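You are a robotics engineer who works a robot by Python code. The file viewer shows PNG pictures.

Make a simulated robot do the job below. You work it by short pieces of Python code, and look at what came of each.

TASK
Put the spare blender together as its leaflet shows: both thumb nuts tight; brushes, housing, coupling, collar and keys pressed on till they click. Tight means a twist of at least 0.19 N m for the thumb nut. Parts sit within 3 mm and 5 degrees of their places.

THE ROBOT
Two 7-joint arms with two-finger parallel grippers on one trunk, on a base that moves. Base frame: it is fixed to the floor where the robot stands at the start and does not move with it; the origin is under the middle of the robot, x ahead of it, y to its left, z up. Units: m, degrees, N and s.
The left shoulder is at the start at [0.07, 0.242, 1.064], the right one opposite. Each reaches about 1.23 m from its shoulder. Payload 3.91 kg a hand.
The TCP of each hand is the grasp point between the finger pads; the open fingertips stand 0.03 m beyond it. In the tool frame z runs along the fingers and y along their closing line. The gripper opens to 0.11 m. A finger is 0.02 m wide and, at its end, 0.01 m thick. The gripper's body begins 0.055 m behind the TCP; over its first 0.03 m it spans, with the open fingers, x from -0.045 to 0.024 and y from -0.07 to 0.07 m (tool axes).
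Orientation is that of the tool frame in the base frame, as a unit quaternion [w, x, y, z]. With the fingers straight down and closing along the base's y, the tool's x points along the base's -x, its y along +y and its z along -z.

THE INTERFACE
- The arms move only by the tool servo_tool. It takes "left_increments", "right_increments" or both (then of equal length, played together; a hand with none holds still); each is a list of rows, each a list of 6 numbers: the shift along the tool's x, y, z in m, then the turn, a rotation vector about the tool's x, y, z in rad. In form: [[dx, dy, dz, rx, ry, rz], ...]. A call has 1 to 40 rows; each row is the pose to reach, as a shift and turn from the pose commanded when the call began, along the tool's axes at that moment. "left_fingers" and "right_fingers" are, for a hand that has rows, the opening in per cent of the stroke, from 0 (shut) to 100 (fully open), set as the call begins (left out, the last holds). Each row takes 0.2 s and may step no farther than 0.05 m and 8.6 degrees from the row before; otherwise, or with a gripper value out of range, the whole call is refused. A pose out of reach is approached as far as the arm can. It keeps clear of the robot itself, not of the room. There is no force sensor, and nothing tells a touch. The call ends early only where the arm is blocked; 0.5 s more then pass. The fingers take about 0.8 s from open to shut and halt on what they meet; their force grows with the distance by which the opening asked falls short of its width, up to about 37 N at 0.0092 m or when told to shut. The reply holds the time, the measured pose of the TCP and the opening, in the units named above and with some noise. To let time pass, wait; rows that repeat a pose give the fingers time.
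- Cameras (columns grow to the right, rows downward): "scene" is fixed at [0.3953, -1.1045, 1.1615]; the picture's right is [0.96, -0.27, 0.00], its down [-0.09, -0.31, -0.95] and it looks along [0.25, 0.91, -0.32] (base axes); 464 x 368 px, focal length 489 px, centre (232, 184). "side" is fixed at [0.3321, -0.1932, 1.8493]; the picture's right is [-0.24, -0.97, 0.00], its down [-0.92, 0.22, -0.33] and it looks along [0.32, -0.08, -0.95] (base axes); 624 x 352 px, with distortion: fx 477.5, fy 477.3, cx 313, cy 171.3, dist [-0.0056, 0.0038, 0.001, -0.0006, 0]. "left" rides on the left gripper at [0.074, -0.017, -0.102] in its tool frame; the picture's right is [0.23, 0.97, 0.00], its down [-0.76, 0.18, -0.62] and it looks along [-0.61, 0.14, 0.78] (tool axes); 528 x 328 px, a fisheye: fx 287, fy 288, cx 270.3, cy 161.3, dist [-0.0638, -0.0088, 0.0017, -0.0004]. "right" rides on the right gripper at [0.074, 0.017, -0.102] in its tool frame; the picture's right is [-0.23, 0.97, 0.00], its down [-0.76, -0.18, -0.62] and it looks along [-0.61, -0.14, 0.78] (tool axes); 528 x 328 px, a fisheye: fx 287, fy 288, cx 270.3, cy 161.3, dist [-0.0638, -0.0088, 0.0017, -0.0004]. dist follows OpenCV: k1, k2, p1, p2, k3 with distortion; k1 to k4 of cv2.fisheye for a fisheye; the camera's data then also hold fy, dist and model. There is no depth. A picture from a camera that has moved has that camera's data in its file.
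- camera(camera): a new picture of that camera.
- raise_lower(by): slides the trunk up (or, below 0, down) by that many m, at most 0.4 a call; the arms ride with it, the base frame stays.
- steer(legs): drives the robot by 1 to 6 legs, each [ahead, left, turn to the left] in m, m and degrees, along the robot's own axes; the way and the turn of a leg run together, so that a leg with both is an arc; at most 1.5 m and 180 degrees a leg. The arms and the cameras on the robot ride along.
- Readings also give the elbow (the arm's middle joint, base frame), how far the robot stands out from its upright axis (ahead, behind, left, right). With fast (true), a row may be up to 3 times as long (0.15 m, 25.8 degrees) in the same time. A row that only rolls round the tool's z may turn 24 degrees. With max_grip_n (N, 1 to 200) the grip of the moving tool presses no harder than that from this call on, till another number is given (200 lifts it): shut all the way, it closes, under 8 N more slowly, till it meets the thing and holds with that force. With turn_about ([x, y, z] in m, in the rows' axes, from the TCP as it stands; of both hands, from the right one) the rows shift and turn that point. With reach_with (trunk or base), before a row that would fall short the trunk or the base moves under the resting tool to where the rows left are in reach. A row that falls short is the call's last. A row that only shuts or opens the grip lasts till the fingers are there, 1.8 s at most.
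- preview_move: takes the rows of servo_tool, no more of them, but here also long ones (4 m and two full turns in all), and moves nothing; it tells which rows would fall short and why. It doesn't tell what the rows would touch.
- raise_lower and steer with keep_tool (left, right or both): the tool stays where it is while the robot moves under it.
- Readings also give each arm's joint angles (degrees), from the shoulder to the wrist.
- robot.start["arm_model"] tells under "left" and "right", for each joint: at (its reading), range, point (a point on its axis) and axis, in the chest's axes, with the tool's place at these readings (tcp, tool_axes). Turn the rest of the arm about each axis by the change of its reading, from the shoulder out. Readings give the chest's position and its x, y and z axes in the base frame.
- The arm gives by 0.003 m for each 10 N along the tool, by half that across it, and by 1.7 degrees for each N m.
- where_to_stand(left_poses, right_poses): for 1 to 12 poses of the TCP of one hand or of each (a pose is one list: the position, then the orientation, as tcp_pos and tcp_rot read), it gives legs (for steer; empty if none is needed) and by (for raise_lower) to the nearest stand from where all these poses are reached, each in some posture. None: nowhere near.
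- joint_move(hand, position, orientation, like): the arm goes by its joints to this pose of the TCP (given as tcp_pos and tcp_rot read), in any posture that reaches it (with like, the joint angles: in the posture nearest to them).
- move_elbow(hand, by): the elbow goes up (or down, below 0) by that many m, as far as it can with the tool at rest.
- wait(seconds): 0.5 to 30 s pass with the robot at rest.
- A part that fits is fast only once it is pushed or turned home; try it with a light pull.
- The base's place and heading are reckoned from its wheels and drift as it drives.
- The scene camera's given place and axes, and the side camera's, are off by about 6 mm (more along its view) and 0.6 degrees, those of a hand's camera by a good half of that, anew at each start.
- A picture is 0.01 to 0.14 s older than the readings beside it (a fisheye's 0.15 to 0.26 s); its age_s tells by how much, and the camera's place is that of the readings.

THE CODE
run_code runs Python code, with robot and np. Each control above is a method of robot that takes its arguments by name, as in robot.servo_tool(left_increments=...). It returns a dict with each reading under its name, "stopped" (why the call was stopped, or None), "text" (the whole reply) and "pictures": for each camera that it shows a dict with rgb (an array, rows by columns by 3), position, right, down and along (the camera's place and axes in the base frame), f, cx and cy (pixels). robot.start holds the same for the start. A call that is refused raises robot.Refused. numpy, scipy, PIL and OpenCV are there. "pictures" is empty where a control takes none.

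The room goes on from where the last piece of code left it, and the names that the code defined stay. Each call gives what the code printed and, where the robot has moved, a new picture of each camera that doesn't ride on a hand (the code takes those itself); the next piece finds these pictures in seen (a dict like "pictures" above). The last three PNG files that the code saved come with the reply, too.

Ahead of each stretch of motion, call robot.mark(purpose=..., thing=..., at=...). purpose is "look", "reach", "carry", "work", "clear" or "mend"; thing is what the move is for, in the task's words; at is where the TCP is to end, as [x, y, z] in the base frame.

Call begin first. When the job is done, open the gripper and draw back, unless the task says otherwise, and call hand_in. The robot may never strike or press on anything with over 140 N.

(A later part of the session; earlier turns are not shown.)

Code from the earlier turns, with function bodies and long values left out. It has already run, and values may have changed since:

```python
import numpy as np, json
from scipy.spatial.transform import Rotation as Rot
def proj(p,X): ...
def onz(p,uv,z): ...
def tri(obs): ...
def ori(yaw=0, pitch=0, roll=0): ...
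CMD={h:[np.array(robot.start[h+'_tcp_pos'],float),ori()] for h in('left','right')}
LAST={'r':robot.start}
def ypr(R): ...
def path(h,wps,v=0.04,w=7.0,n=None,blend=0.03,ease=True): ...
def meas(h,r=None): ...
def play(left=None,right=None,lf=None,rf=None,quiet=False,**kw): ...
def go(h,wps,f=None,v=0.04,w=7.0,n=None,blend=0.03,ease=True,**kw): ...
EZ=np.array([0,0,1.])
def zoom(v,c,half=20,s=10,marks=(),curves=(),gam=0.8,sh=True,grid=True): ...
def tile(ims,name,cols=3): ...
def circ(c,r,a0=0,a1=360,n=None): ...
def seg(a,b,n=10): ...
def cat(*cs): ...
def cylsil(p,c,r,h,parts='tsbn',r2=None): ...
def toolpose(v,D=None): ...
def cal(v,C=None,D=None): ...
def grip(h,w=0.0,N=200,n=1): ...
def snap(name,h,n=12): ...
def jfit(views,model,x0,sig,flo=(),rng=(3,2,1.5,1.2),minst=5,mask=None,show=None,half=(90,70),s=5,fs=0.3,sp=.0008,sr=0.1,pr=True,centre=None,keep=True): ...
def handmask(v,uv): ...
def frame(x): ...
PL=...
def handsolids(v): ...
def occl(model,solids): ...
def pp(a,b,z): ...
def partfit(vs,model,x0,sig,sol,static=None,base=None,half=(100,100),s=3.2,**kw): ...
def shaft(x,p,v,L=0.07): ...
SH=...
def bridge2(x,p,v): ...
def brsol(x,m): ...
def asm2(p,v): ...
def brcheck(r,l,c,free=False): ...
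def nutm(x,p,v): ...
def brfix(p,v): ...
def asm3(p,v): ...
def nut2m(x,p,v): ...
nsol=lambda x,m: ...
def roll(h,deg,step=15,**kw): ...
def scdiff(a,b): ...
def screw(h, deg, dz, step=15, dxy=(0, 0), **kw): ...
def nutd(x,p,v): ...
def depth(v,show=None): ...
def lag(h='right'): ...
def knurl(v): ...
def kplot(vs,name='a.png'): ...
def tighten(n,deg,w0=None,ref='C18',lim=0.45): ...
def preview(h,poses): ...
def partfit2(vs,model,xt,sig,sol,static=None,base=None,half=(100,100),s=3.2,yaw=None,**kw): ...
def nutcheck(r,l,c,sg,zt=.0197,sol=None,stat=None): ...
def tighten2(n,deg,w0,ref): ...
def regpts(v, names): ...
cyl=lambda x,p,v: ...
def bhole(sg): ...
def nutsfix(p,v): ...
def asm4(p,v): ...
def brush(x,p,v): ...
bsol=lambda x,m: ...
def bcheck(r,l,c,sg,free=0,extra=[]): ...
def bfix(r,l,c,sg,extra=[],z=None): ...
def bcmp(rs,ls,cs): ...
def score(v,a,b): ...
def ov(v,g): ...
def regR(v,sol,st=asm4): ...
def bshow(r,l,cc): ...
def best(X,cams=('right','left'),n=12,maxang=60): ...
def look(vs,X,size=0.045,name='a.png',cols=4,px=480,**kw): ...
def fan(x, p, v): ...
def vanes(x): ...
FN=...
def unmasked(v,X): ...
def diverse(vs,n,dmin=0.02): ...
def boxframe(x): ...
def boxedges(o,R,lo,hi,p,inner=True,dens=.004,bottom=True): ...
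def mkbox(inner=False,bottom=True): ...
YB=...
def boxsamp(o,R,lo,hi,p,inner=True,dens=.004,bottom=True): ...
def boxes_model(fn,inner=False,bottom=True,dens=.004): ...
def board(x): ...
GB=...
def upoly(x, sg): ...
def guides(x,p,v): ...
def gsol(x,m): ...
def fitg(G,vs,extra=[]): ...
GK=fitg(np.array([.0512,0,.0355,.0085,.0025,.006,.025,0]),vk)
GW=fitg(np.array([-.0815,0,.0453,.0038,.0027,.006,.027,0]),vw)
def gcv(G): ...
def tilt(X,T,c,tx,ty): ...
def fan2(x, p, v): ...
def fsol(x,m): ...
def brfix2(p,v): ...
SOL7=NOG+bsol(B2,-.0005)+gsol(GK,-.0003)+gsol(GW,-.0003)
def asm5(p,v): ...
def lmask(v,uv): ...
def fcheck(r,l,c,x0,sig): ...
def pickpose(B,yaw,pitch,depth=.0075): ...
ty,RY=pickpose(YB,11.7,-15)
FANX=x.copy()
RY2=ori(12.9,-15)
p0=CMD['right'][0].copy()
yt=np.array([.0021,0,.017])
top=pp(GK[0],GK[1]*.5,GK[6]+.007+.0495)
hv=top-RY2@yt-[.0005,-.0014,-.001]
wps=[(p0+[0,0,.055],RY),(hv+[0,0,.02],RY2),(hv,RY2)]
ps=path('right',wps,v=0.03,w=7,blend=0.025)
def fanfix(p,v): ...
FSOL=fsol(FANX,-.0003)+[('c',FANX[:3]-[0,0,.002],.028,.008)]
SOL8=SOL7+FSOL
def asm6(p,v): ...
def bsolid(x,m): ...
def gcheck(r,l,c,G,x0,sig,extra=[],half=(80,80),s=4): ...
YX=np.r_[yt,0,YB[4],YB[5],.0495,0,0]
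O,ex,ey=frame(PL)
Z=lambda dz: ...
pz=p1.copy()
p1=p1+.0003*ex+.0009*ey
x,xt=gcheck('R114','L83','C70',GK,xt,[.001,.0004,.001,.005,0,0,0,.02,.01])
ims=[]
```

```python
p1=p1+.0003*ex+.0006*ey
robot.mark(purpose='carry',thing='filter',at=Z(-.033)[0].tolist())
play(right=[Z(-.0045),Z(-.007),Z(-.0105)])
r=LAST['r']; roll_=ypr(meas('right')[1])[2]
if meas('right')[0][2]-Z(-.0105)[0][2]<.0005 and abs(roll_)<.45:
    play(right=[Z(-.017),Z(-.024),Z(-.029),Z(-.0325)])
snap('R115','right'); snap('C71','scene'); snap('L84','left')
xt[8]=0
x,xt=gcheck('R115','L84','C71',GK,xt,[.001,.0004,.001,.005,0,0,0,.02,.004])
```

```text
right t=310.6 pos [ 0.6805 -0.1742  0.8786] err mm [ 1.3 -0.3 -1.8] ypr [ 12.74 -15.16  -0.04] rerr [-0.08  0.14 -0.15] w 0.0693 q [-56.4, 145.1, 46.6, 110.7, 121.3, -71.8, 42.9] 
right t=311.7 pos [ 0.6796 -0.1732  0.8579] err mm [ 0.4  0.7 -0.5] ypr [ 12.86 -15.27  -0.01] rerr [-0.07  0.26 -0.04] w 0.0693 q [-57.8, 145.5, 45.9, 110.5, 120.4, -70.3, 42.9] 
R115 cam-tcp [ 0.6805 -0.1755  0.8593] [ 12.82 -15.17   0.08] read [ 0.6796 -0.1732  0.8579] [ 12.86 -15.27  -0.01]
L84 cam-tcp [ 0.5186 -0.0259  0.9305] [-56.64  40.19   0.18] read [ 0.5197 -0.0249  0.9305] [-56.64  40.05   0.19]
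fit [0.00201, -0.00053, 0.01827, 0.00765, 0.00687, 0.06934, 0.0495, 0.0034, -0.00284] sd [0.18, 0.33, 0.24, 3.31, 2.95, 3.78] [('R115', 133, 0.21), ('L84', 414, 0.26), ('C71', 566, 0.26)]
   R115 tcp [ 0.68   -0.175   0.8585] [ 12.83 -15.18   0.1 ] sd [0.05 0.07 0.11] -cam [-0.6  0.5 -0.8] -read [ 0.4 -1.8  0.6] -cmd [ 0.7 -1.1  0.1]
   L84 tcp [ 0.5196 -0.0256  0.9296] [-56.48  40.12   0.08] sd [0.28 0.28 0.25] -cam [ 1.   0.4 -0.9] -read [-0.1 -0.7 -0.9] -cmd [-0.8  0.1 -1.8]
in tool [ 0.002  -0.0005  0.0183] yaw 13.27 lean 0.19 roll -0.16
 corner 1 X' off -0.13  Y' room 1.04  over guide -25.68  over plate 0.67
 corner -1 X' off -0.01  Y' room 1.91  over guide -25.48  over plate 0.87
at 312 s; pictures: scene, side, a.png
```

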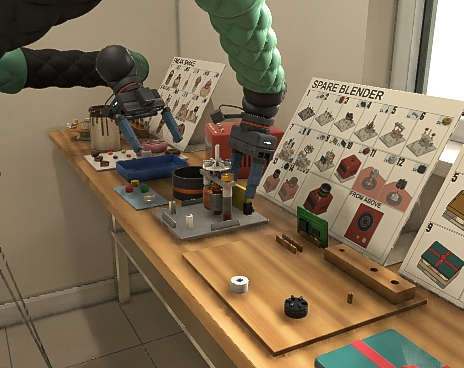

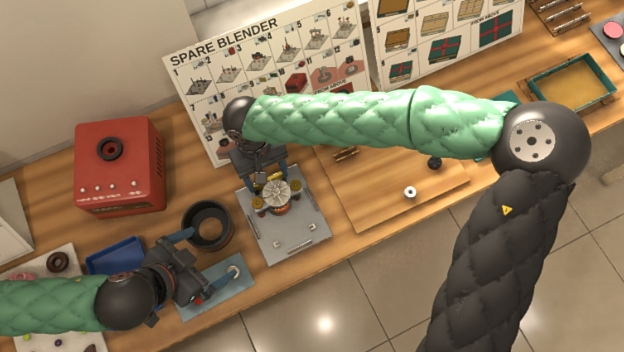

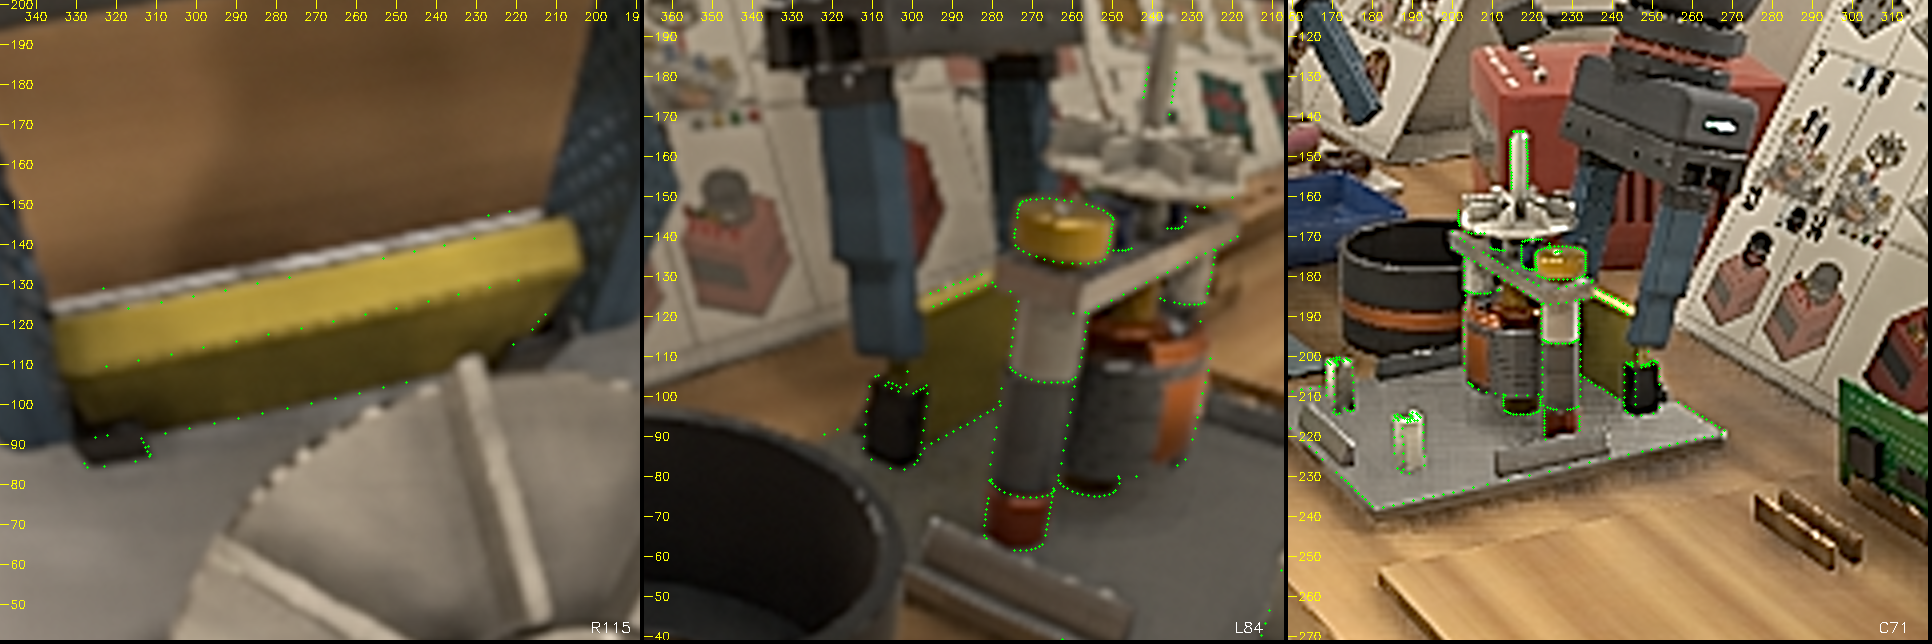

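```python
YFIX=x.copy()
p0=CMD['right'][0].copy(); RG=ori(101.5)
o,Rb=boxframe(GB); g=o+.0024*np.array([np.cos(GB[3]),np.sin(GB[3]),0]); tg=g+[0,0,.0324-.0135]-[.0008,-.001,-.0015]
up=p0+[0,0,.045]
robot.mark(purpose='clear',thing='filter',at=up.tolist())
play(right=[(p0+[0,0,.0005],RY2),(p0+[0,0,.002],RY2),(p0+[0,0,.012],RY2),(p0+[0,0,.03],RY2),(up-.004*ey,RY2)],rf=0.082)
wps=[(up-.06*ey+[0,0,.012],ori(35,-10)),(tg+[0,0,.04],RG),(tg,RG)]
ps=path('right',wps,v=0.03,w=8,blend=0.02)
if preview('right',ps):
    robot.mark(purpose='reach',thing='circuit board',at=tg.tolist())
    play(right=ps,rf=0.02)
snap('R116','right'); snap('C72','scene'); snap('L85','left')
ims=[]
x=jfit(['R116','C72'],occl(boxes_model(board,False,False),handsolids('R116')),GB,[.0005,.0005,.0003,.003,0,0,0,.005,0],flo=['R116'],mask=handmask,show=ims,half=80,s=3.5,centre=GB[:3]-[0,0,.02])
t,R=toolpose('R116'); print('in tool',R.T@(x[:3]-t))
ims+=[zoom(v,proj(cal(v),pp(.05,0,.03)),45,6.2) for v in('L85','C72')]
tile(ims,'a.png',2)
```

```text
right t=313.6 pos [ 0.6813 -0.1777  0.9015] err mm [ 1.2  0.1 -1.9] ypr [ 12.74 -15.27  -0.03] rerr [-0.09  0.26 -0.15] w 0.0824 q [-54.9, 144.3, 47.3, 110.4, 122.7, -73.7, 42.0] 
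every row is in reach
right t=318.1 pos [ 0.7575 -0.359   0.8606] err mm [ 1.9 -0.5 -0.5] ypr [101.45  -0.15   0.18] rerr [-0.18  0.15 -0.05] w 0.0208 q [-54.3, 130.3, 40.4, 105.8, 107.2, -64.9, -59.0] 
R116 cam-tcp [ 0.7569 -0.3592  0.8599] [101.51  -0.03   0.11] read [ 0.7575 -0.359   0.8606] [101.45  -0.15   0.18]
L85 cam-tcp [ 0.5195 -0.0264  0.9288] [-56.5   40.21   0.17] read [ 0.5188 -0.0255  0.93  ] [-56.59  40.11   0.23]
fit [0.75352, -0.36004, 0.8405, 0.20396, 0.00206, 0.08893, 0.053, -0.05037, 0.0] sd [0.25, 0.43, 0.26, 2.43, 4.7] [('R116', 17, 0.12), ('C72', 35, 0.25)]
   R116 tcp [ 0.7576 -0.359   0.8603] [101.47  -0.08   0.14] sd [0.35 0.79 0.79] -cam [0.7 0.2 0.4] -read [ 0.1 -0.  -0.3] -cmd [ 1.9 -0.6 -0.8]
in tool [0.0002 0.0041 0.0198]
at 318 s; pictures: scene, side, a.png
```

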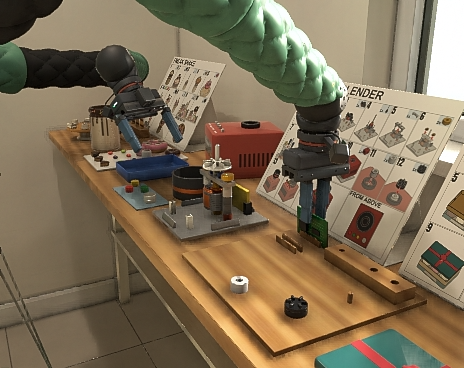

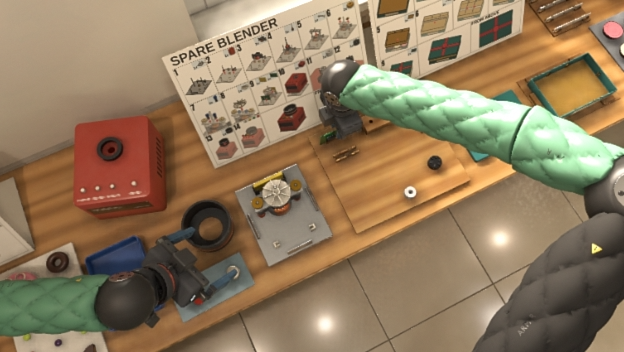

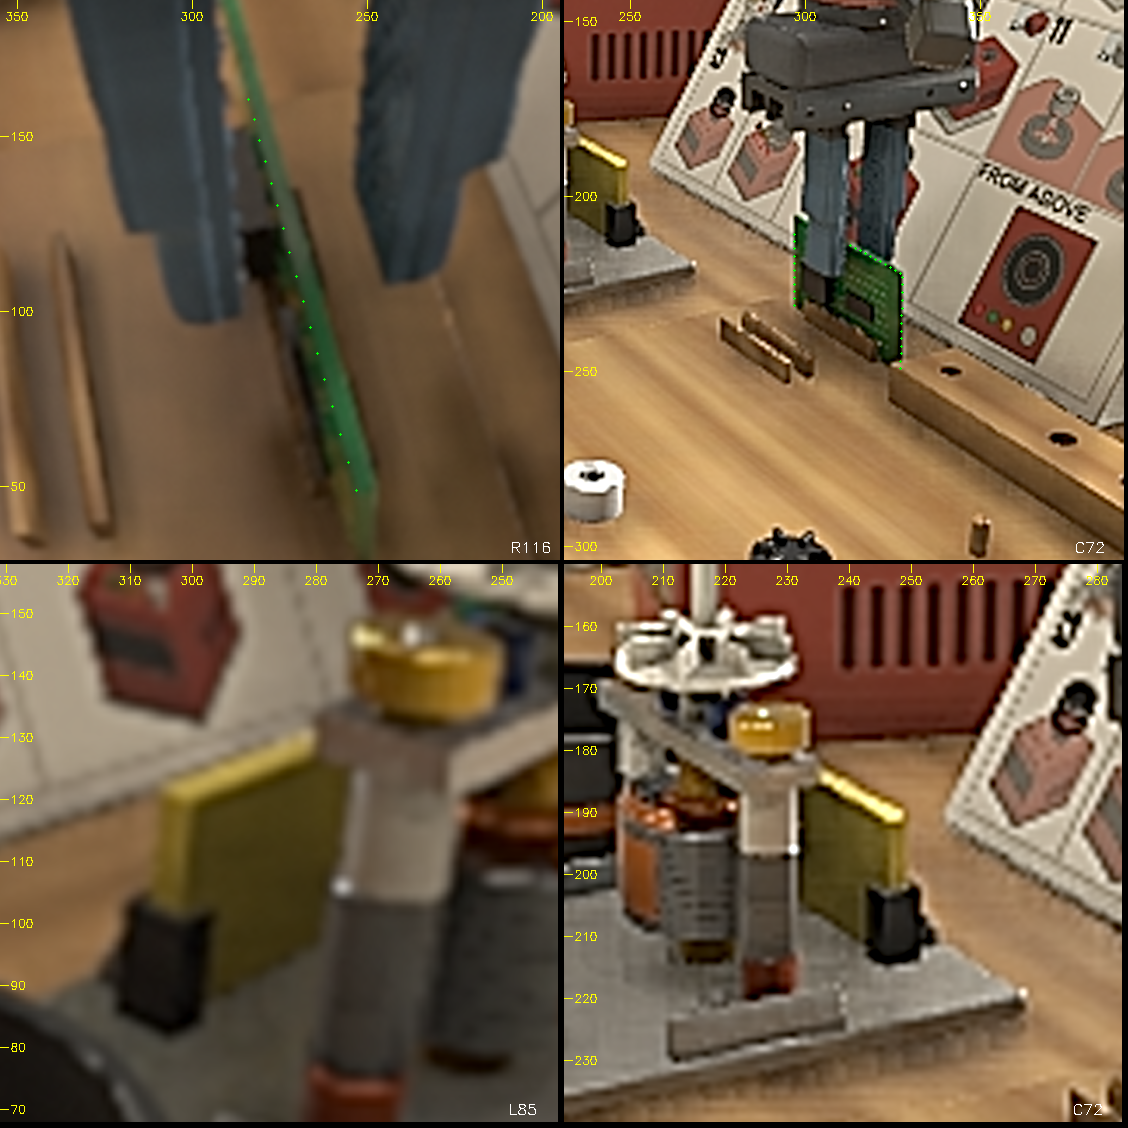

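```python
p0=CMD['right'][0]-.0014*ex
robot.mark(purpose='reach',thing='circuit board',at=p0.tolist())
play(right=[(p0,RG)]*3,rf=0.0,max_grip_n=25)
snap('R117','right'); snap('C73','scene')
RG2=ori(102.9); gt=np.array([0,0,.0198])
top=pp(GW[0],GW[1],GW[6]+.006+.053); hv=top-RG2@gt-[.0005,-.0014,0]
wps=[(p0+[0,0,.05],RG),(hv-.14*ey+[0,0,.02],RG2),(hv+[0,0,.014],RG2),(hv,RG2)]
ps=path('right',wps,v=0.035,w=7,blend=0.035)
if preview('right',ps):
    robot.mark(purpose='carry',thing='circuit board',at=hv.tolist())
    play(right=ps)
snap('R118','right'); snap('C74','scene'); snap('L86','left')
YSOL=bsolid(YFIX,0)
GX=np.r_[gt,-np.pi/2,GB[4],GB[5],.053,0,0]
x,xt=gcheck('R118','L86','C74',GW,GX,[.001,.0004,.001,.004,0,0,.001,.006,.015],extra=YSOL)
```

```text
right t=319.4 pos [ 0.7555 -0.3595  0.8599] err mm [ 1.3 -0.7 -1.2] ypr [101.61   0.23  -0.11] rerr [ 0.25 -0.06  0.11] w 0.0019 q [-54.2, 130.0, 40.4, 106.0, 107.2, -64.8, -59.2] 
R117 cam-tcp [ 0.7551 -0.3601  0.86  ] [101.73   0.24  -0.03] read [ 0.7555 -0.3595  0.8599] [101.61   0.23  -0.11]
every row is in reach
right t=322.5 pos [ 0.5428 -0.2064  0.8959] err mm [ 0.6 -0.5 -0.3] ypr [102.66  -0.16   0.02] rerr [-0.16 -0.02 -0.24] w 0.0019 q [-45.2, 133.6, 42.1, 135.3, 103.2, -61.7, -29.7] 
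R118 cam-tcp [ 0.5413 -0.2065  0.8961] [102.59  -0.21   0.05] read [ 0.5428 -0.2064  0.8959] [102.66  -0.16   0.02]
L86 cam-tcp [ 0.5196 -0.0266  0.9288] [-56.5   40.2    0.17] read [ 0.5189 -0.0257  0.9299] [-56.59  40.11   0.23]
fit [-2e-05, -0.00047, 0.01884, -1.57547, 0.00206, 0.08893, 0.0533, 0.01375, 0.00418] sd [0.28, 0.11, 0.38, 2.53, 0.46, 3.04, 6.76] [('R118', 321, 0.28), ('L86', 409, 0.33), ('C74', 576, 0.29)]
   R118 tcp [ 0.5419 -0.2069  0.8964] [102.63  -0.25   0.12] sd [0.11 0.11 0.15] -cam [ 0.7 -0.4  0.2] -read [-0.9 -0.5  0.5] -cmd [-0.3 -0.9  0.2]
   L86 tcp [ 0.519  -0.0262  0.9294] [-56.4   40.15   0.18] sd [0.29 0.29 0.27] -cam [-0.7  0.3  0.6] -read [ 0.1 -0.5 -0.5] -cmd [-1.4 -0.6 -2. ]
in tool [-0.     -0.0005  0.0188] yaw 12.37 lean 0.79 roll 0.24
 corner 1 X' off -0.52  Y' room 0.63  over guide 7.05  over plate 33.28
 corner -1 X' off -1.44  Y' room 2.23  over guide 6.68  over plate 32.90
at 322 s; pictures: scene, side, a.png
```

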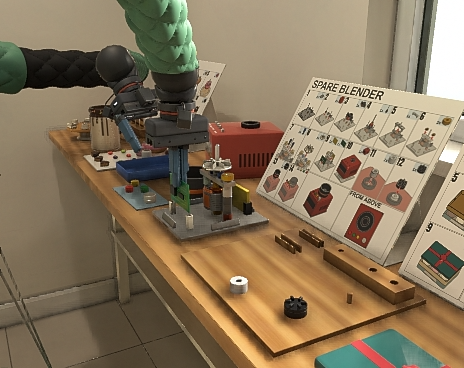

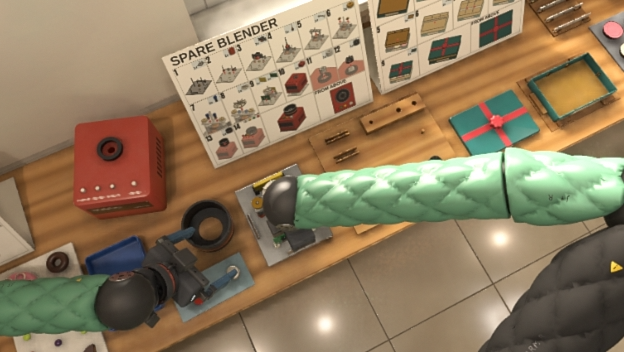

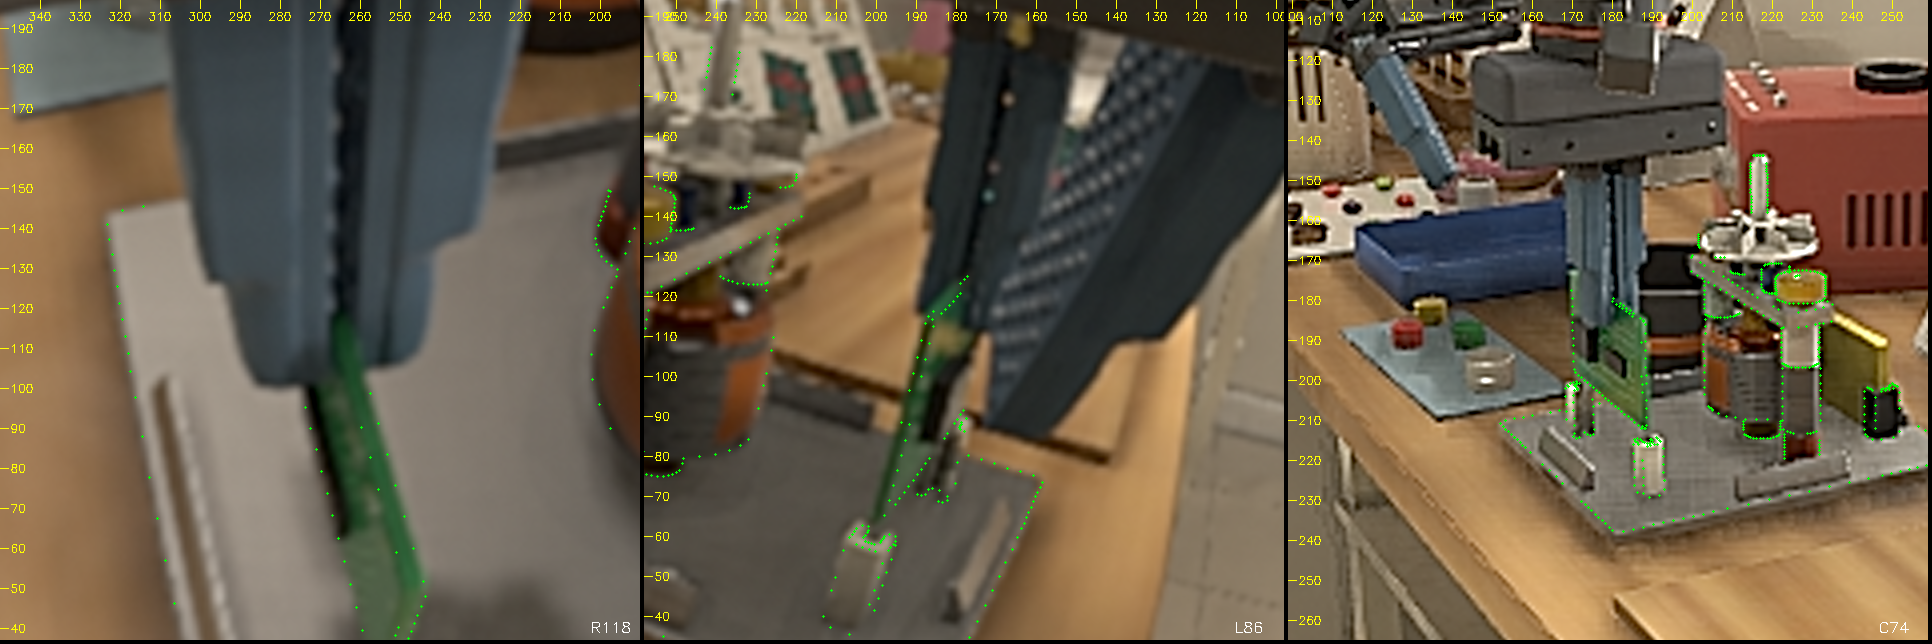

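```python
RG3=ori(103.3); p1=CMD['right'][0]+.0009*ex-.0007*ey+[0,0,-.0042]
go('right',[(p1,RG3)],n=2)
snap('R119','right'); snap('C75','scene'); snap('L87','left')
x,xt=gcheck('R119','L87','C75',GW,xt,[.001,.0004,.001,.004,0,0,.0005,.006,.015],extra=YSOL)
def gz(r,l,c,G,x):
    ims=[]
    for sg in(1,-1):
        X=pp(G[0],sg*(G[2]-.002),G[6])
        for v,hf in((r,24),(l,16),(c,10)):
            p=cal(v); ims.append(zoom(v,proj(p,X),hf,200/hf))
    tile(ims,'b.png',3)
gz('R119','L87','C75',GW,x)
```

```text
right t=323.1 pos [ 0.5442 -0.2069  0.891 ] err mm [ 0.9 -0.5 -1. ] ypr [103.07  -0.23   0.11] rerr [-0.25  0.05 -0.23] w 0.0019 q [-45.6, 133.6, 41.8, 135.2, 102.7, -61.4, -30.2] 
R119 cam-tcp [ 0.5438 -0.207   0.8903] [103.17  -0.     0.09] read [ 0.5442 -0.2069  0.891 ] [103.07  -0.23   0.11]
L87 cam-tcp [ 0.5199 -0.0261  0.9287] [-56.48  40.21   0.16] read [ 0.5191 -0.0253  0.9298] [-56.64  40.05   0.19]
fit [-3e-05, -0.00065, 0.01936, -1.57692, 0.00206, 0.08893, 0.05385, 0.01772, 0.01085] sd [0.26, 0.11, 0.34, 2.59, 0.36, 2.81, 6.56] [('R119', 321, 0.29), ('L87', 398, 0.3), ('C75', 570, 0.27)]
   R119 tcp [ 0.5433 -0.2077  0.8928] [103.13  -0.18   0.21] sd [0.11 0.12 0.15] -cam [-0.6 -0.6  2.5] -read [-0.9 -0.8  1.8] -cmd [ 0.  -1.2  0.8]
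   L87 tcp [ 0.5196 -0.0265  0.9292] [-56.36  40.13   0.09] sd [0.28 0.27 0.26] -cam [-0.2 -0.4  0.5] -read [ 0.5 -1.2 -0.6] -cmd [-0.8 -0.9 -2.2]
in tool [-0.     -0.0007  0.0194] yaw 12.78 lean 1.02 roll 0.62
 corner 1 X' off 0.22  Y' room 1.31  over guide 2.72  over plate 28.95
 corner -1 X' off -0.06  Y' room 1.54  over guide 1.76  over plate 27.98
at 323 s; pictures: scene, side, a.png, b.png
```

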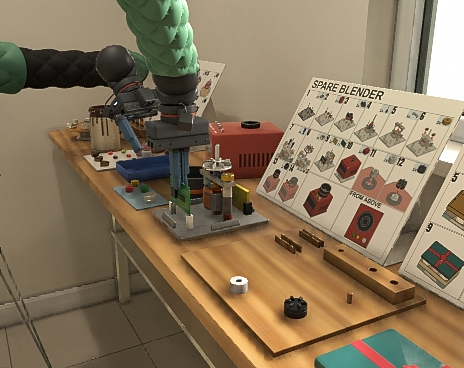

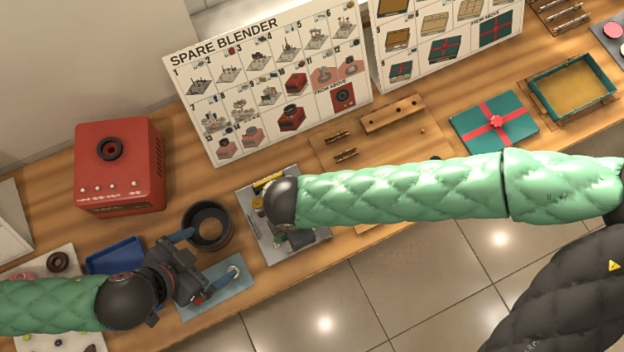

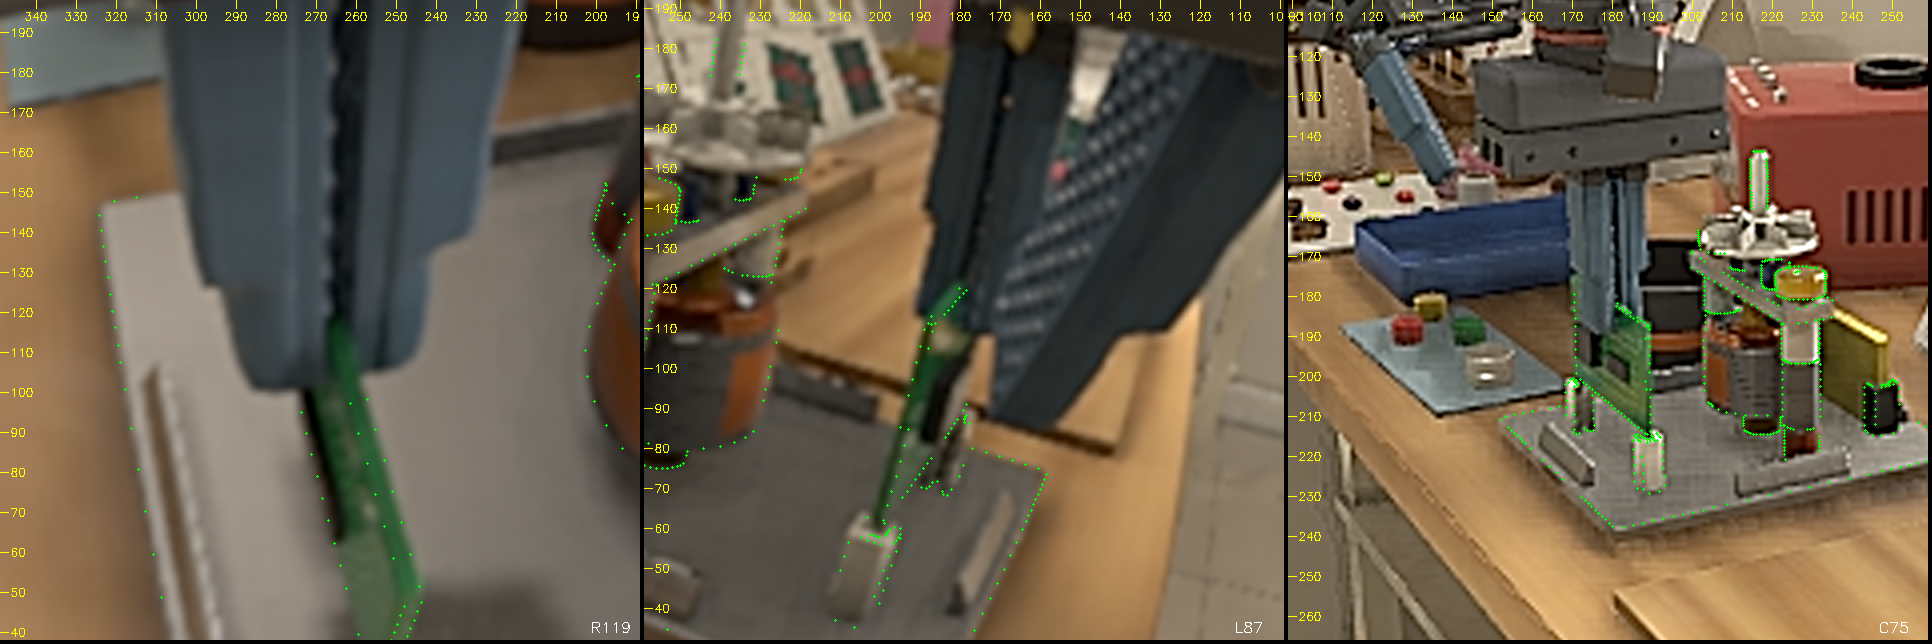

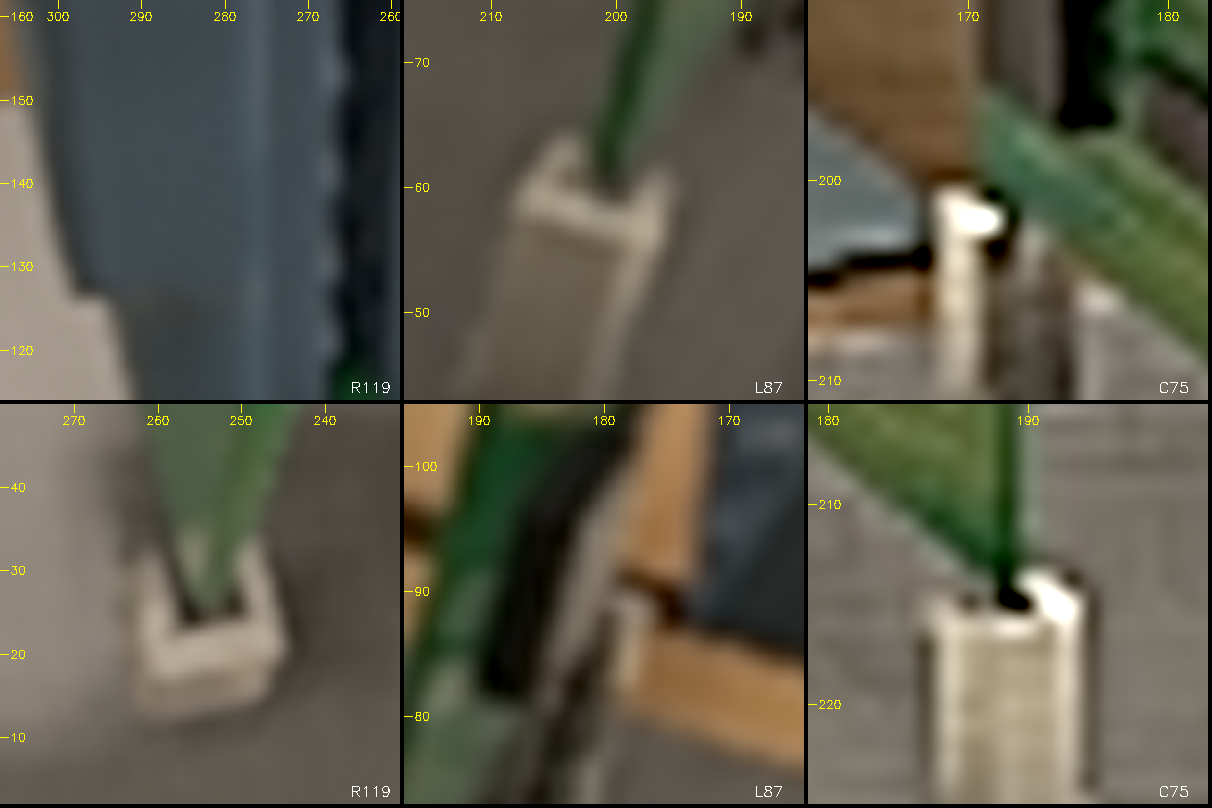

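```python
Z=lambda dz:(p1+[0,0,dz]-.0002*ex,RG3)
robot.mark(purpose='carry',thing='circuit board',at=Z(-.03)[0].tolist())
play(right=[Z(-.002),Z(-.005),Z(-.009)])
if meas('right')[0][2]-Z(-.009)[0][2]<.0015:
    play(right=[Z(-.015),Z(-.022),Z(-.027),Z(-.0298)])
snap('R120','right'); snap('C76','scene'); snap('L88','left')
x,xt=gcheck('R120','L88','C76',GW,xt,[.001,.0004,.001,.004,0,0,.0005,.006,.015],extra=YSOL)
```

```text
right t=324.0 pos [ 0.5444 -0.2057  0.8821] err mm [ 1.3  0.8 -0.9] ypr [103.07  -0.16   0.02] rerr [-0.16 -0.02 -0.23] w 0.0019 q [-46.3, 133.9, 41.3, 135.2, 101.7, -60.6, -29.6] 
right t=325.1 pos [ 0.5427 -0.2072  0.8642] err mm [-0.4 -0.7  2. ] ypr [103.07   0.07  -0.09] rerr [ 0.09 -0.07 -0.23] w 0.0019 q [-48.4, 133.9, 41.0, 135.2, 99.3, -59.6, -28.5] 
R120 cam-tcp [ 0.5433 -0.2069  0.8639] [103.1    0.09  -0.08] read [ 0.5427 -0.2072  0.8642] [103.07   0.07  -0.09]
L88 cam-tcp [ 0.5193 -0.0262  0.929 ] [-56.52  40.23   0.18] read [ 0.5186 -0.0253  0.9301] [-56.56  40.25   0.27]
fit [0.00158, -0.00085, 0.0185, -1.57944, 0.00206, 0.08893, 0.05376, 0.01967, -0.0041] sd [0.23, 0.15, 0.34, 2.98, 0.37, 3.5, 7.78] [('R120', 306, 0.3), ('L88', 384, 0.29), ('C76', 506, 0.3)]
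   R120 tcp [ 0.5428 -0.2083  0.8644] [103.11  -0.04   0.03] sd [0.1  0.11 0.11] -cam [-0.5 -1.5  0.5] -read [ 0.1 -1.1  0.2] -cmd [-0.3 -1.9  2.3]
   L88 tcp [ 0.5194 -0.0266  0.9292] [-56.3   40.19   0.08] sd [0.29 0.27 0.25] -cam [ 0.  -0.4  0.2] -read [ 0.8 -1.3 -0.9] -cmd [-1.  -1.  -2.2]
in tool [ 0.0016 -0.0008  0.0185] yaw 12.62 lean 1.13 roll -0.23
 corner 1 X' off -0.09  Y' room 4.23  over guide -25.37  over plate 0.85
 corner -1 X' off -0.62  Y' room -1.37  over guide -25.01  over plate 1.22
at 325 s; pictures: scene, side, a.png
```

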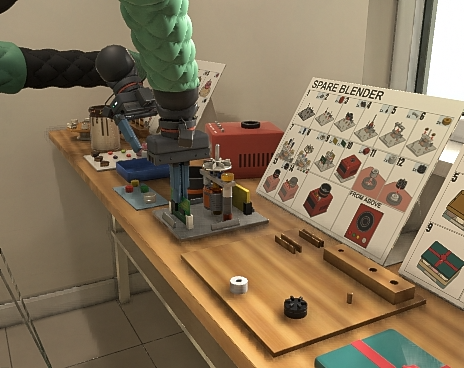

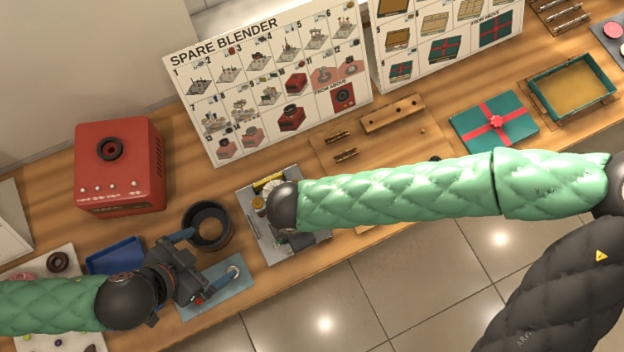

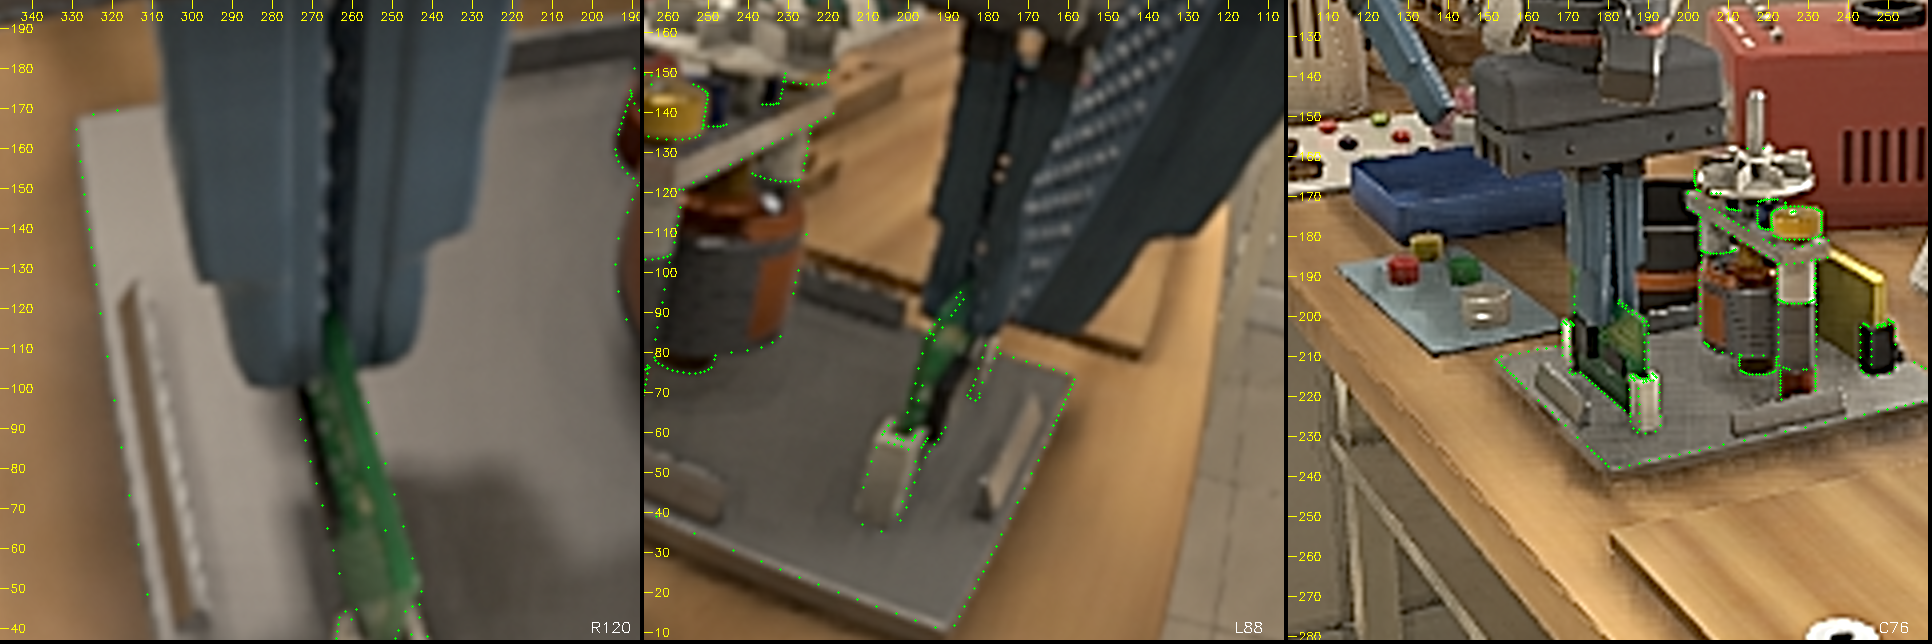

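```python
GFIX=x.copy()
Xh=np.array([.765,.165,.87])
vs=[b[1] for b in best(Xh,n=400) if unmasked(b[1],Xh)]; vsH=diverse(vs,6,.03); print(vs,vsH)
snap('S3','side',16)
look(vsH+['C0','S3'],Xh,0.14,cols=3,px=640)
```

```text
['R5', 'L0'] ['R5', 'L0']
at 325 s; pictures: a.png
```

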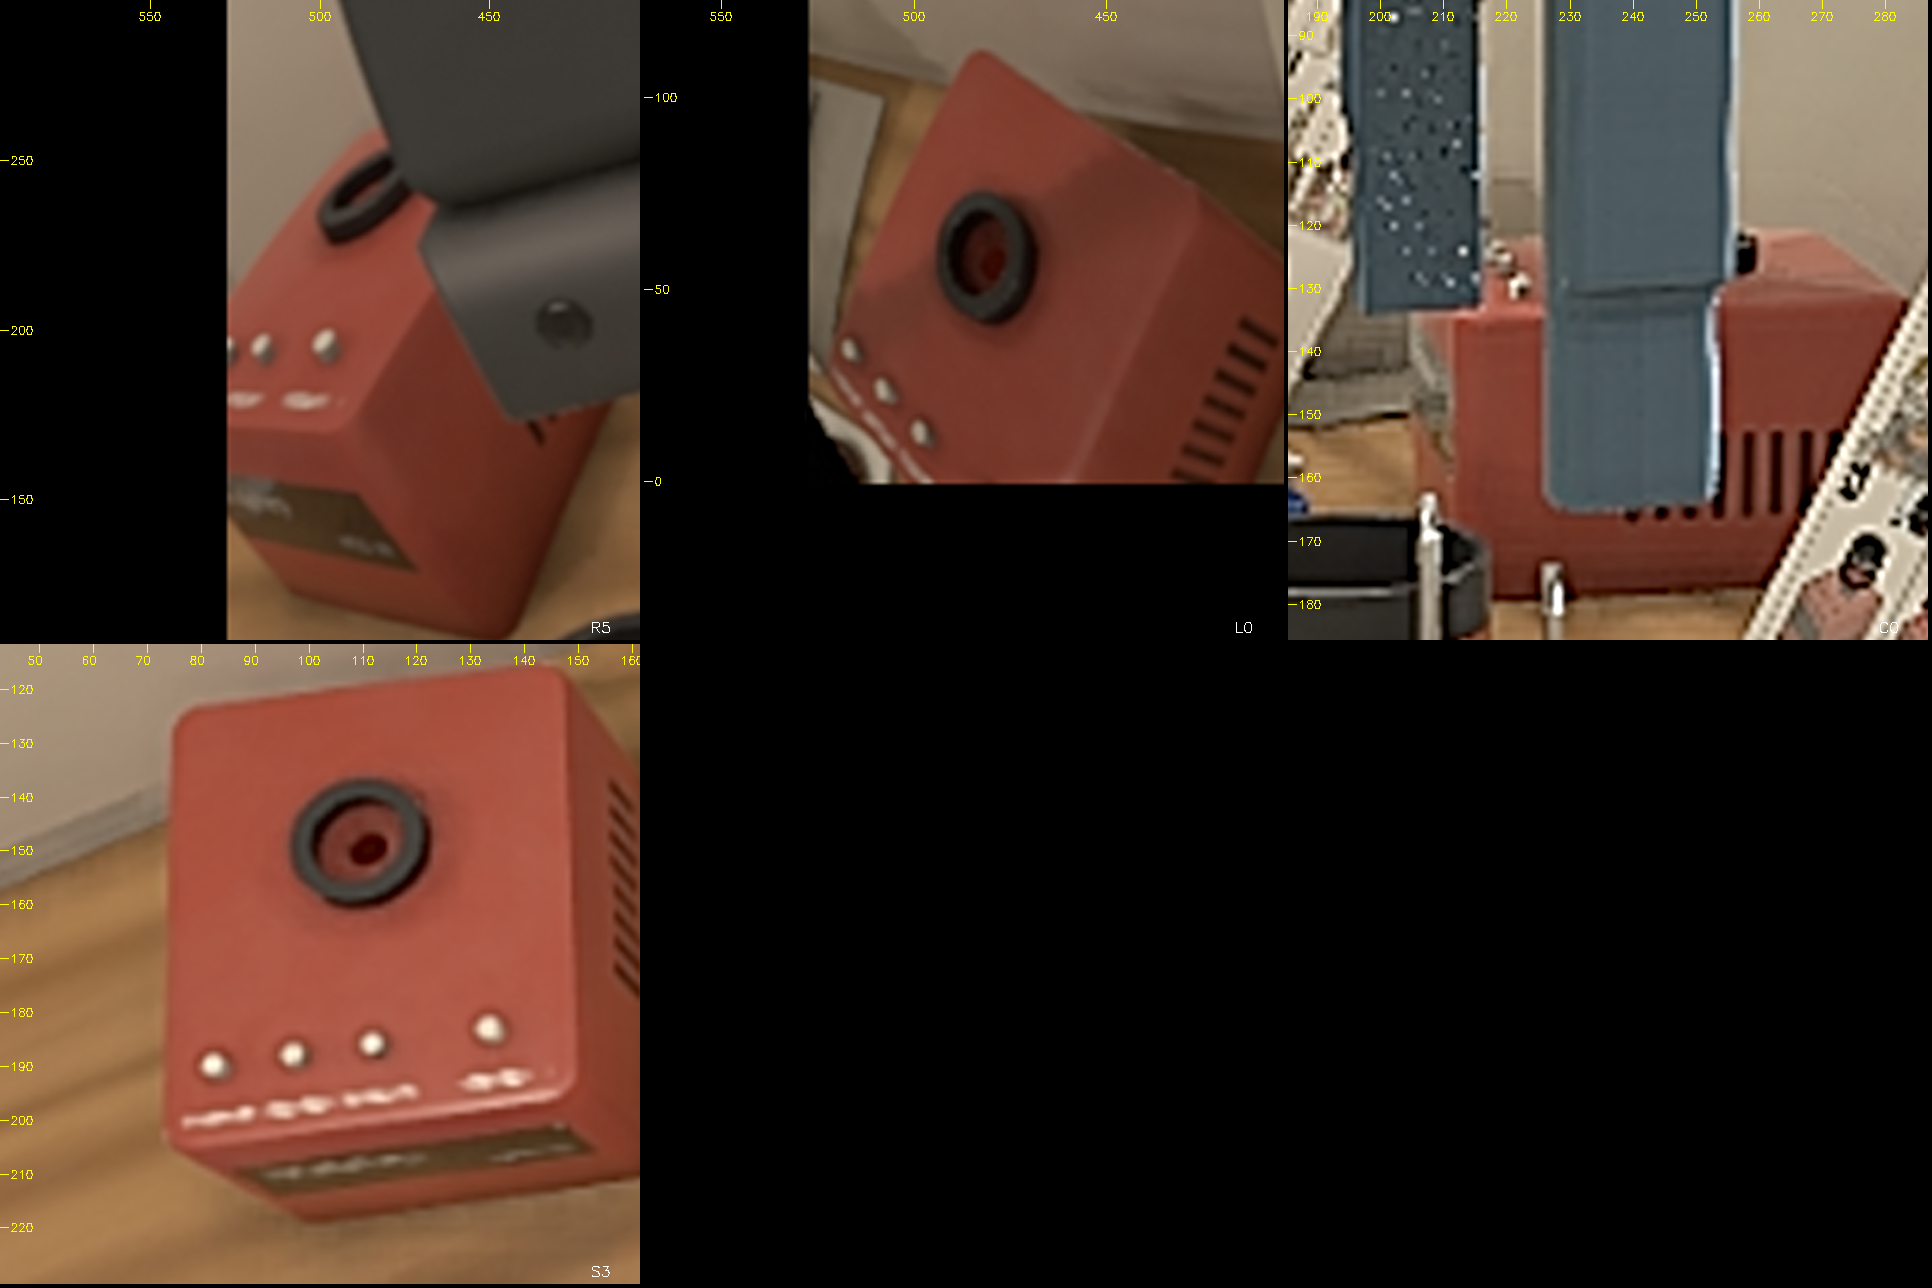

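```python
S,L,Rr,Cc=cal('S3'),cal('L0'),cal('R5'),cal('C72')
print(tri([(S,(109.5,148.5)),(L,(480.5,58.5)),(Cc,(250,123))]))
pins=[tri([(S,(82.3,189.7)),(L,(516.5,34.5))]),tri([(S,(97,187.7)),(L,(507.7,24)),(Rr,(526.5,194))]),tri([(S,(111.7,185.7)),(L,(498,13)),(Rr,(517,194.7))]),tri([(S,(133.3,183)),(Rr,(498.5,195.7))])]
print(pins)
for uv in[(75,124),(148,116),(149.5,195),(73.5,205)]: print(onz(S,uv,.902))
look(['C72','C63'],Xh,0.12,cols=2,px=900)
```

```text
(array([0.7961, 0.1308, 0.9063]), [0.62, 1.81, 0.86])
[(array([0.7184, 0.1962, 0.9028]), [0.01, 0.02]), (array([0.7156, 0.1664, 0.9031]), [0.03, 0.29, 0.32]), (array([0.7127, 0.1369, 0.9036]), [0.2, 0.5, 0.8]), (array([0.7072, 0.0922, 0.9053]), [0.12, 0.21])]
[0.872  0.1999 0.902 ]
[0.8544 0.0446 0.902 ]
[0.6752 0.0638 0.902 ]
[0.6901 0.2165 0.902 ]
at 325 s; pictures: a.png
```

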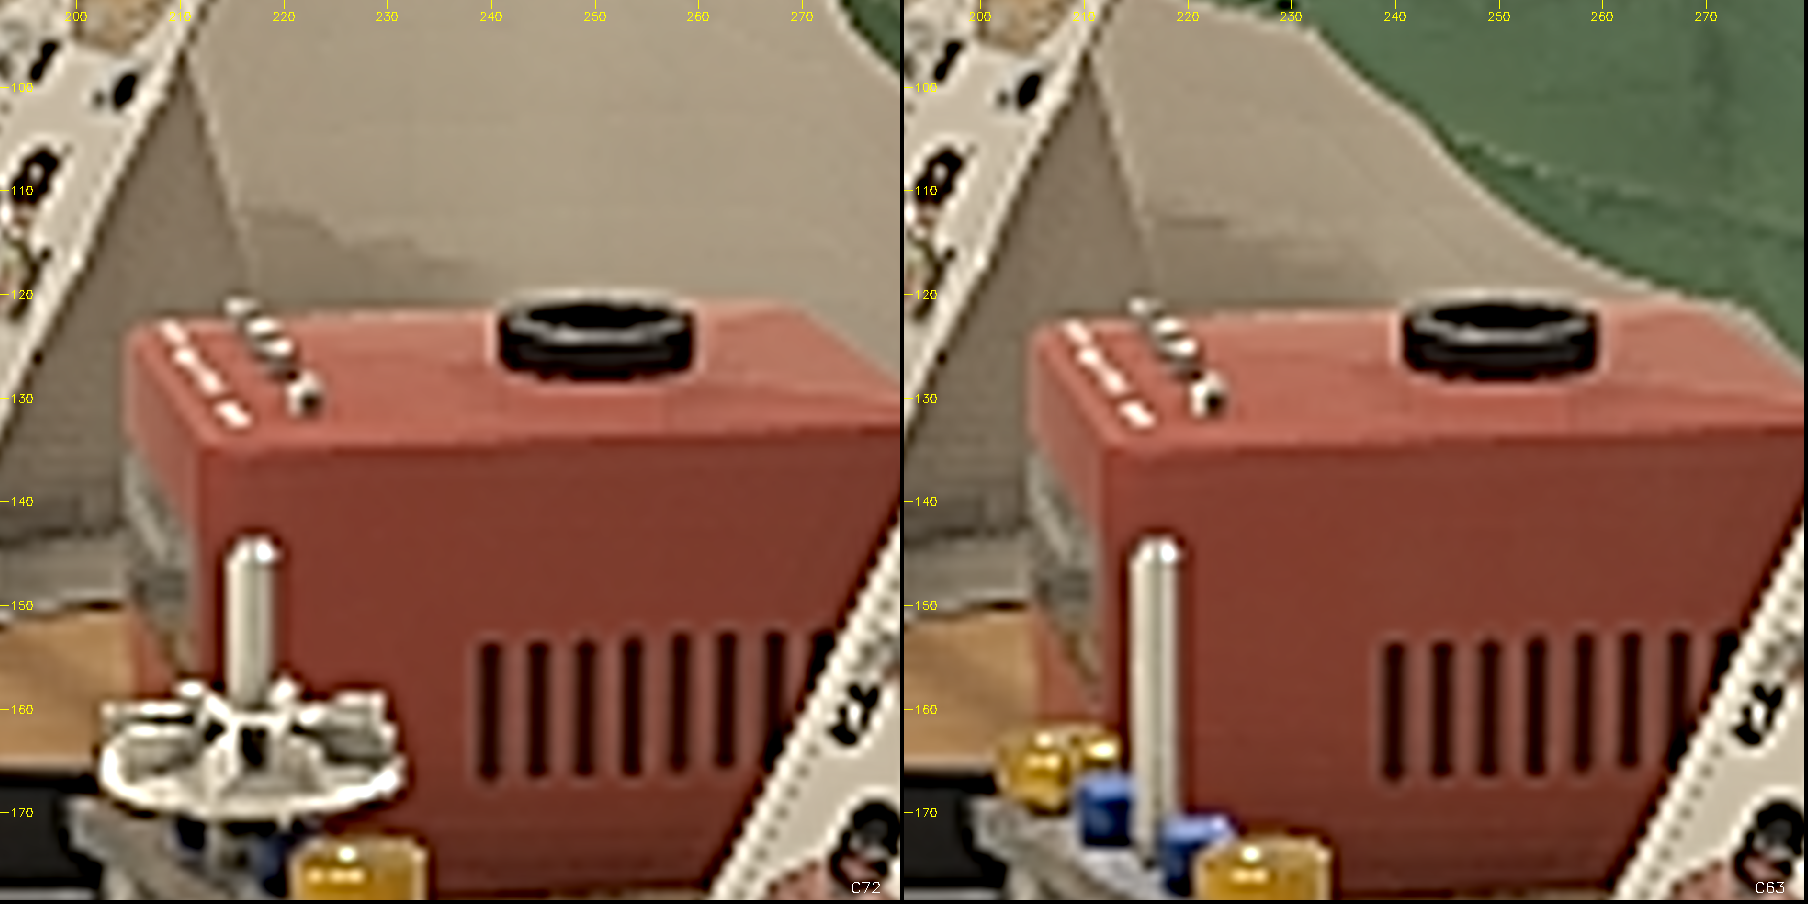

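```python
HP=dict(front=.112,back=.072,hw=.078,H=.116,rc=.009,ro=.024,ri=.0175,rh=.009,fil=.003)
HK=list(HP)
def hframe(x):
    return np.array(x[:3]),Rot.from_rotvec([-x[5],x[4],0]).as_matrix()@Rot.from_euler('z',x[3]).as_matrix()
def hsamples(cl,d):
    """topology for a camera at cl (housing frame)"""
    f,b,hw,H,rc,ro,ri,rh,fil=d; o=[]
    vis={'f':cl[0]<-f,'b':cl[0]>b,'l':cl[1]>hw,'r':cl[1]<-hw}
    for k in 'fblr': o.append(('bot' if vis[k] else 'top',k))
    for a,c in(('f','l'),('f','r'),('b','l'),('b','r')):
        if vis[a]!=vis[c]: o.append(('sil',a+c))
    return o
def hmodel(parts='bot top sil ring'):
    cache={}
    def m(x,p,v):
        o,R=hframe(x); d=x[6:15]; f,b,hw,H,rc,ro,ri,rh,fil=d; cl=R.T@(p['position']-o); cs=[]
        if v not in cache or not v: cache[v]=hsamples(cl,d)
        for kind,k in cache[v]:
            if kind not in parts: continue
            if kind in('bot','top'):
                n={'f':(-1,0),'b':(1,0),'l':(0,1),'r':(0,-1)}[k]; n=np.array(n+(0,),float); D={'f':f,'b':b,'l':hw,'r':hw}[k]
                if kind=='bot': q=n*D-H*EZ
                else:
                    c=n*(D-fil)-fil*EZ; w=cl-c; w=np.array([w@n,w[2]]); w/=np.linalg.norm(w); q=c+fil*(w[1]*n-w[0]*EZ)
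                if k in 'fb': cs.append(seg(q+[0,-hw+.015,0],q+[0,hw-.015,0],26))
                else: cs.append(seg(q+[-f+.015,0,0],q+[b-.015,0,0],30))
            else:
                c=np.array([-f+rc if k[0]=='f' else b-rc,(hw-rc)*(1 if k[1]=='l' else -1),0]); w=cl-c; w[2]=0; w/=np.linalg.norm(w); n=np.array([-w[1],w[0],0])
                if n@(c-[(b-f)/2,0,0])<0: n=-n
                cs.append(seg(c+rc*n-.008*EZ,c+rc*n-(H-.005)*EZ,22))
        if 'ring' in parts:
            cs.append(cylsil({'position':cl},rh*EZ,ro,rh,'tsb')); az=np.degrees(np.arctan2(cl[1],cl[0])); cs.append(circ(rh*EZ,ri,az-70,az+70,12))
        X,T=cat(*cs); return o+X@R.T,T@R.T
    return m
HX=np.r_[.7961,.1308,.8975,np.radians(-6),0,0,list(HP.values())]
vh=['S3','L0','R5','C72']
look(vh,Xh,0.14,cols=2,px=900,curves=lambda p:[proj(p,hmodel()(HX,p,0)[0])])
```

```text
at 325 s; pictures: a.png
```

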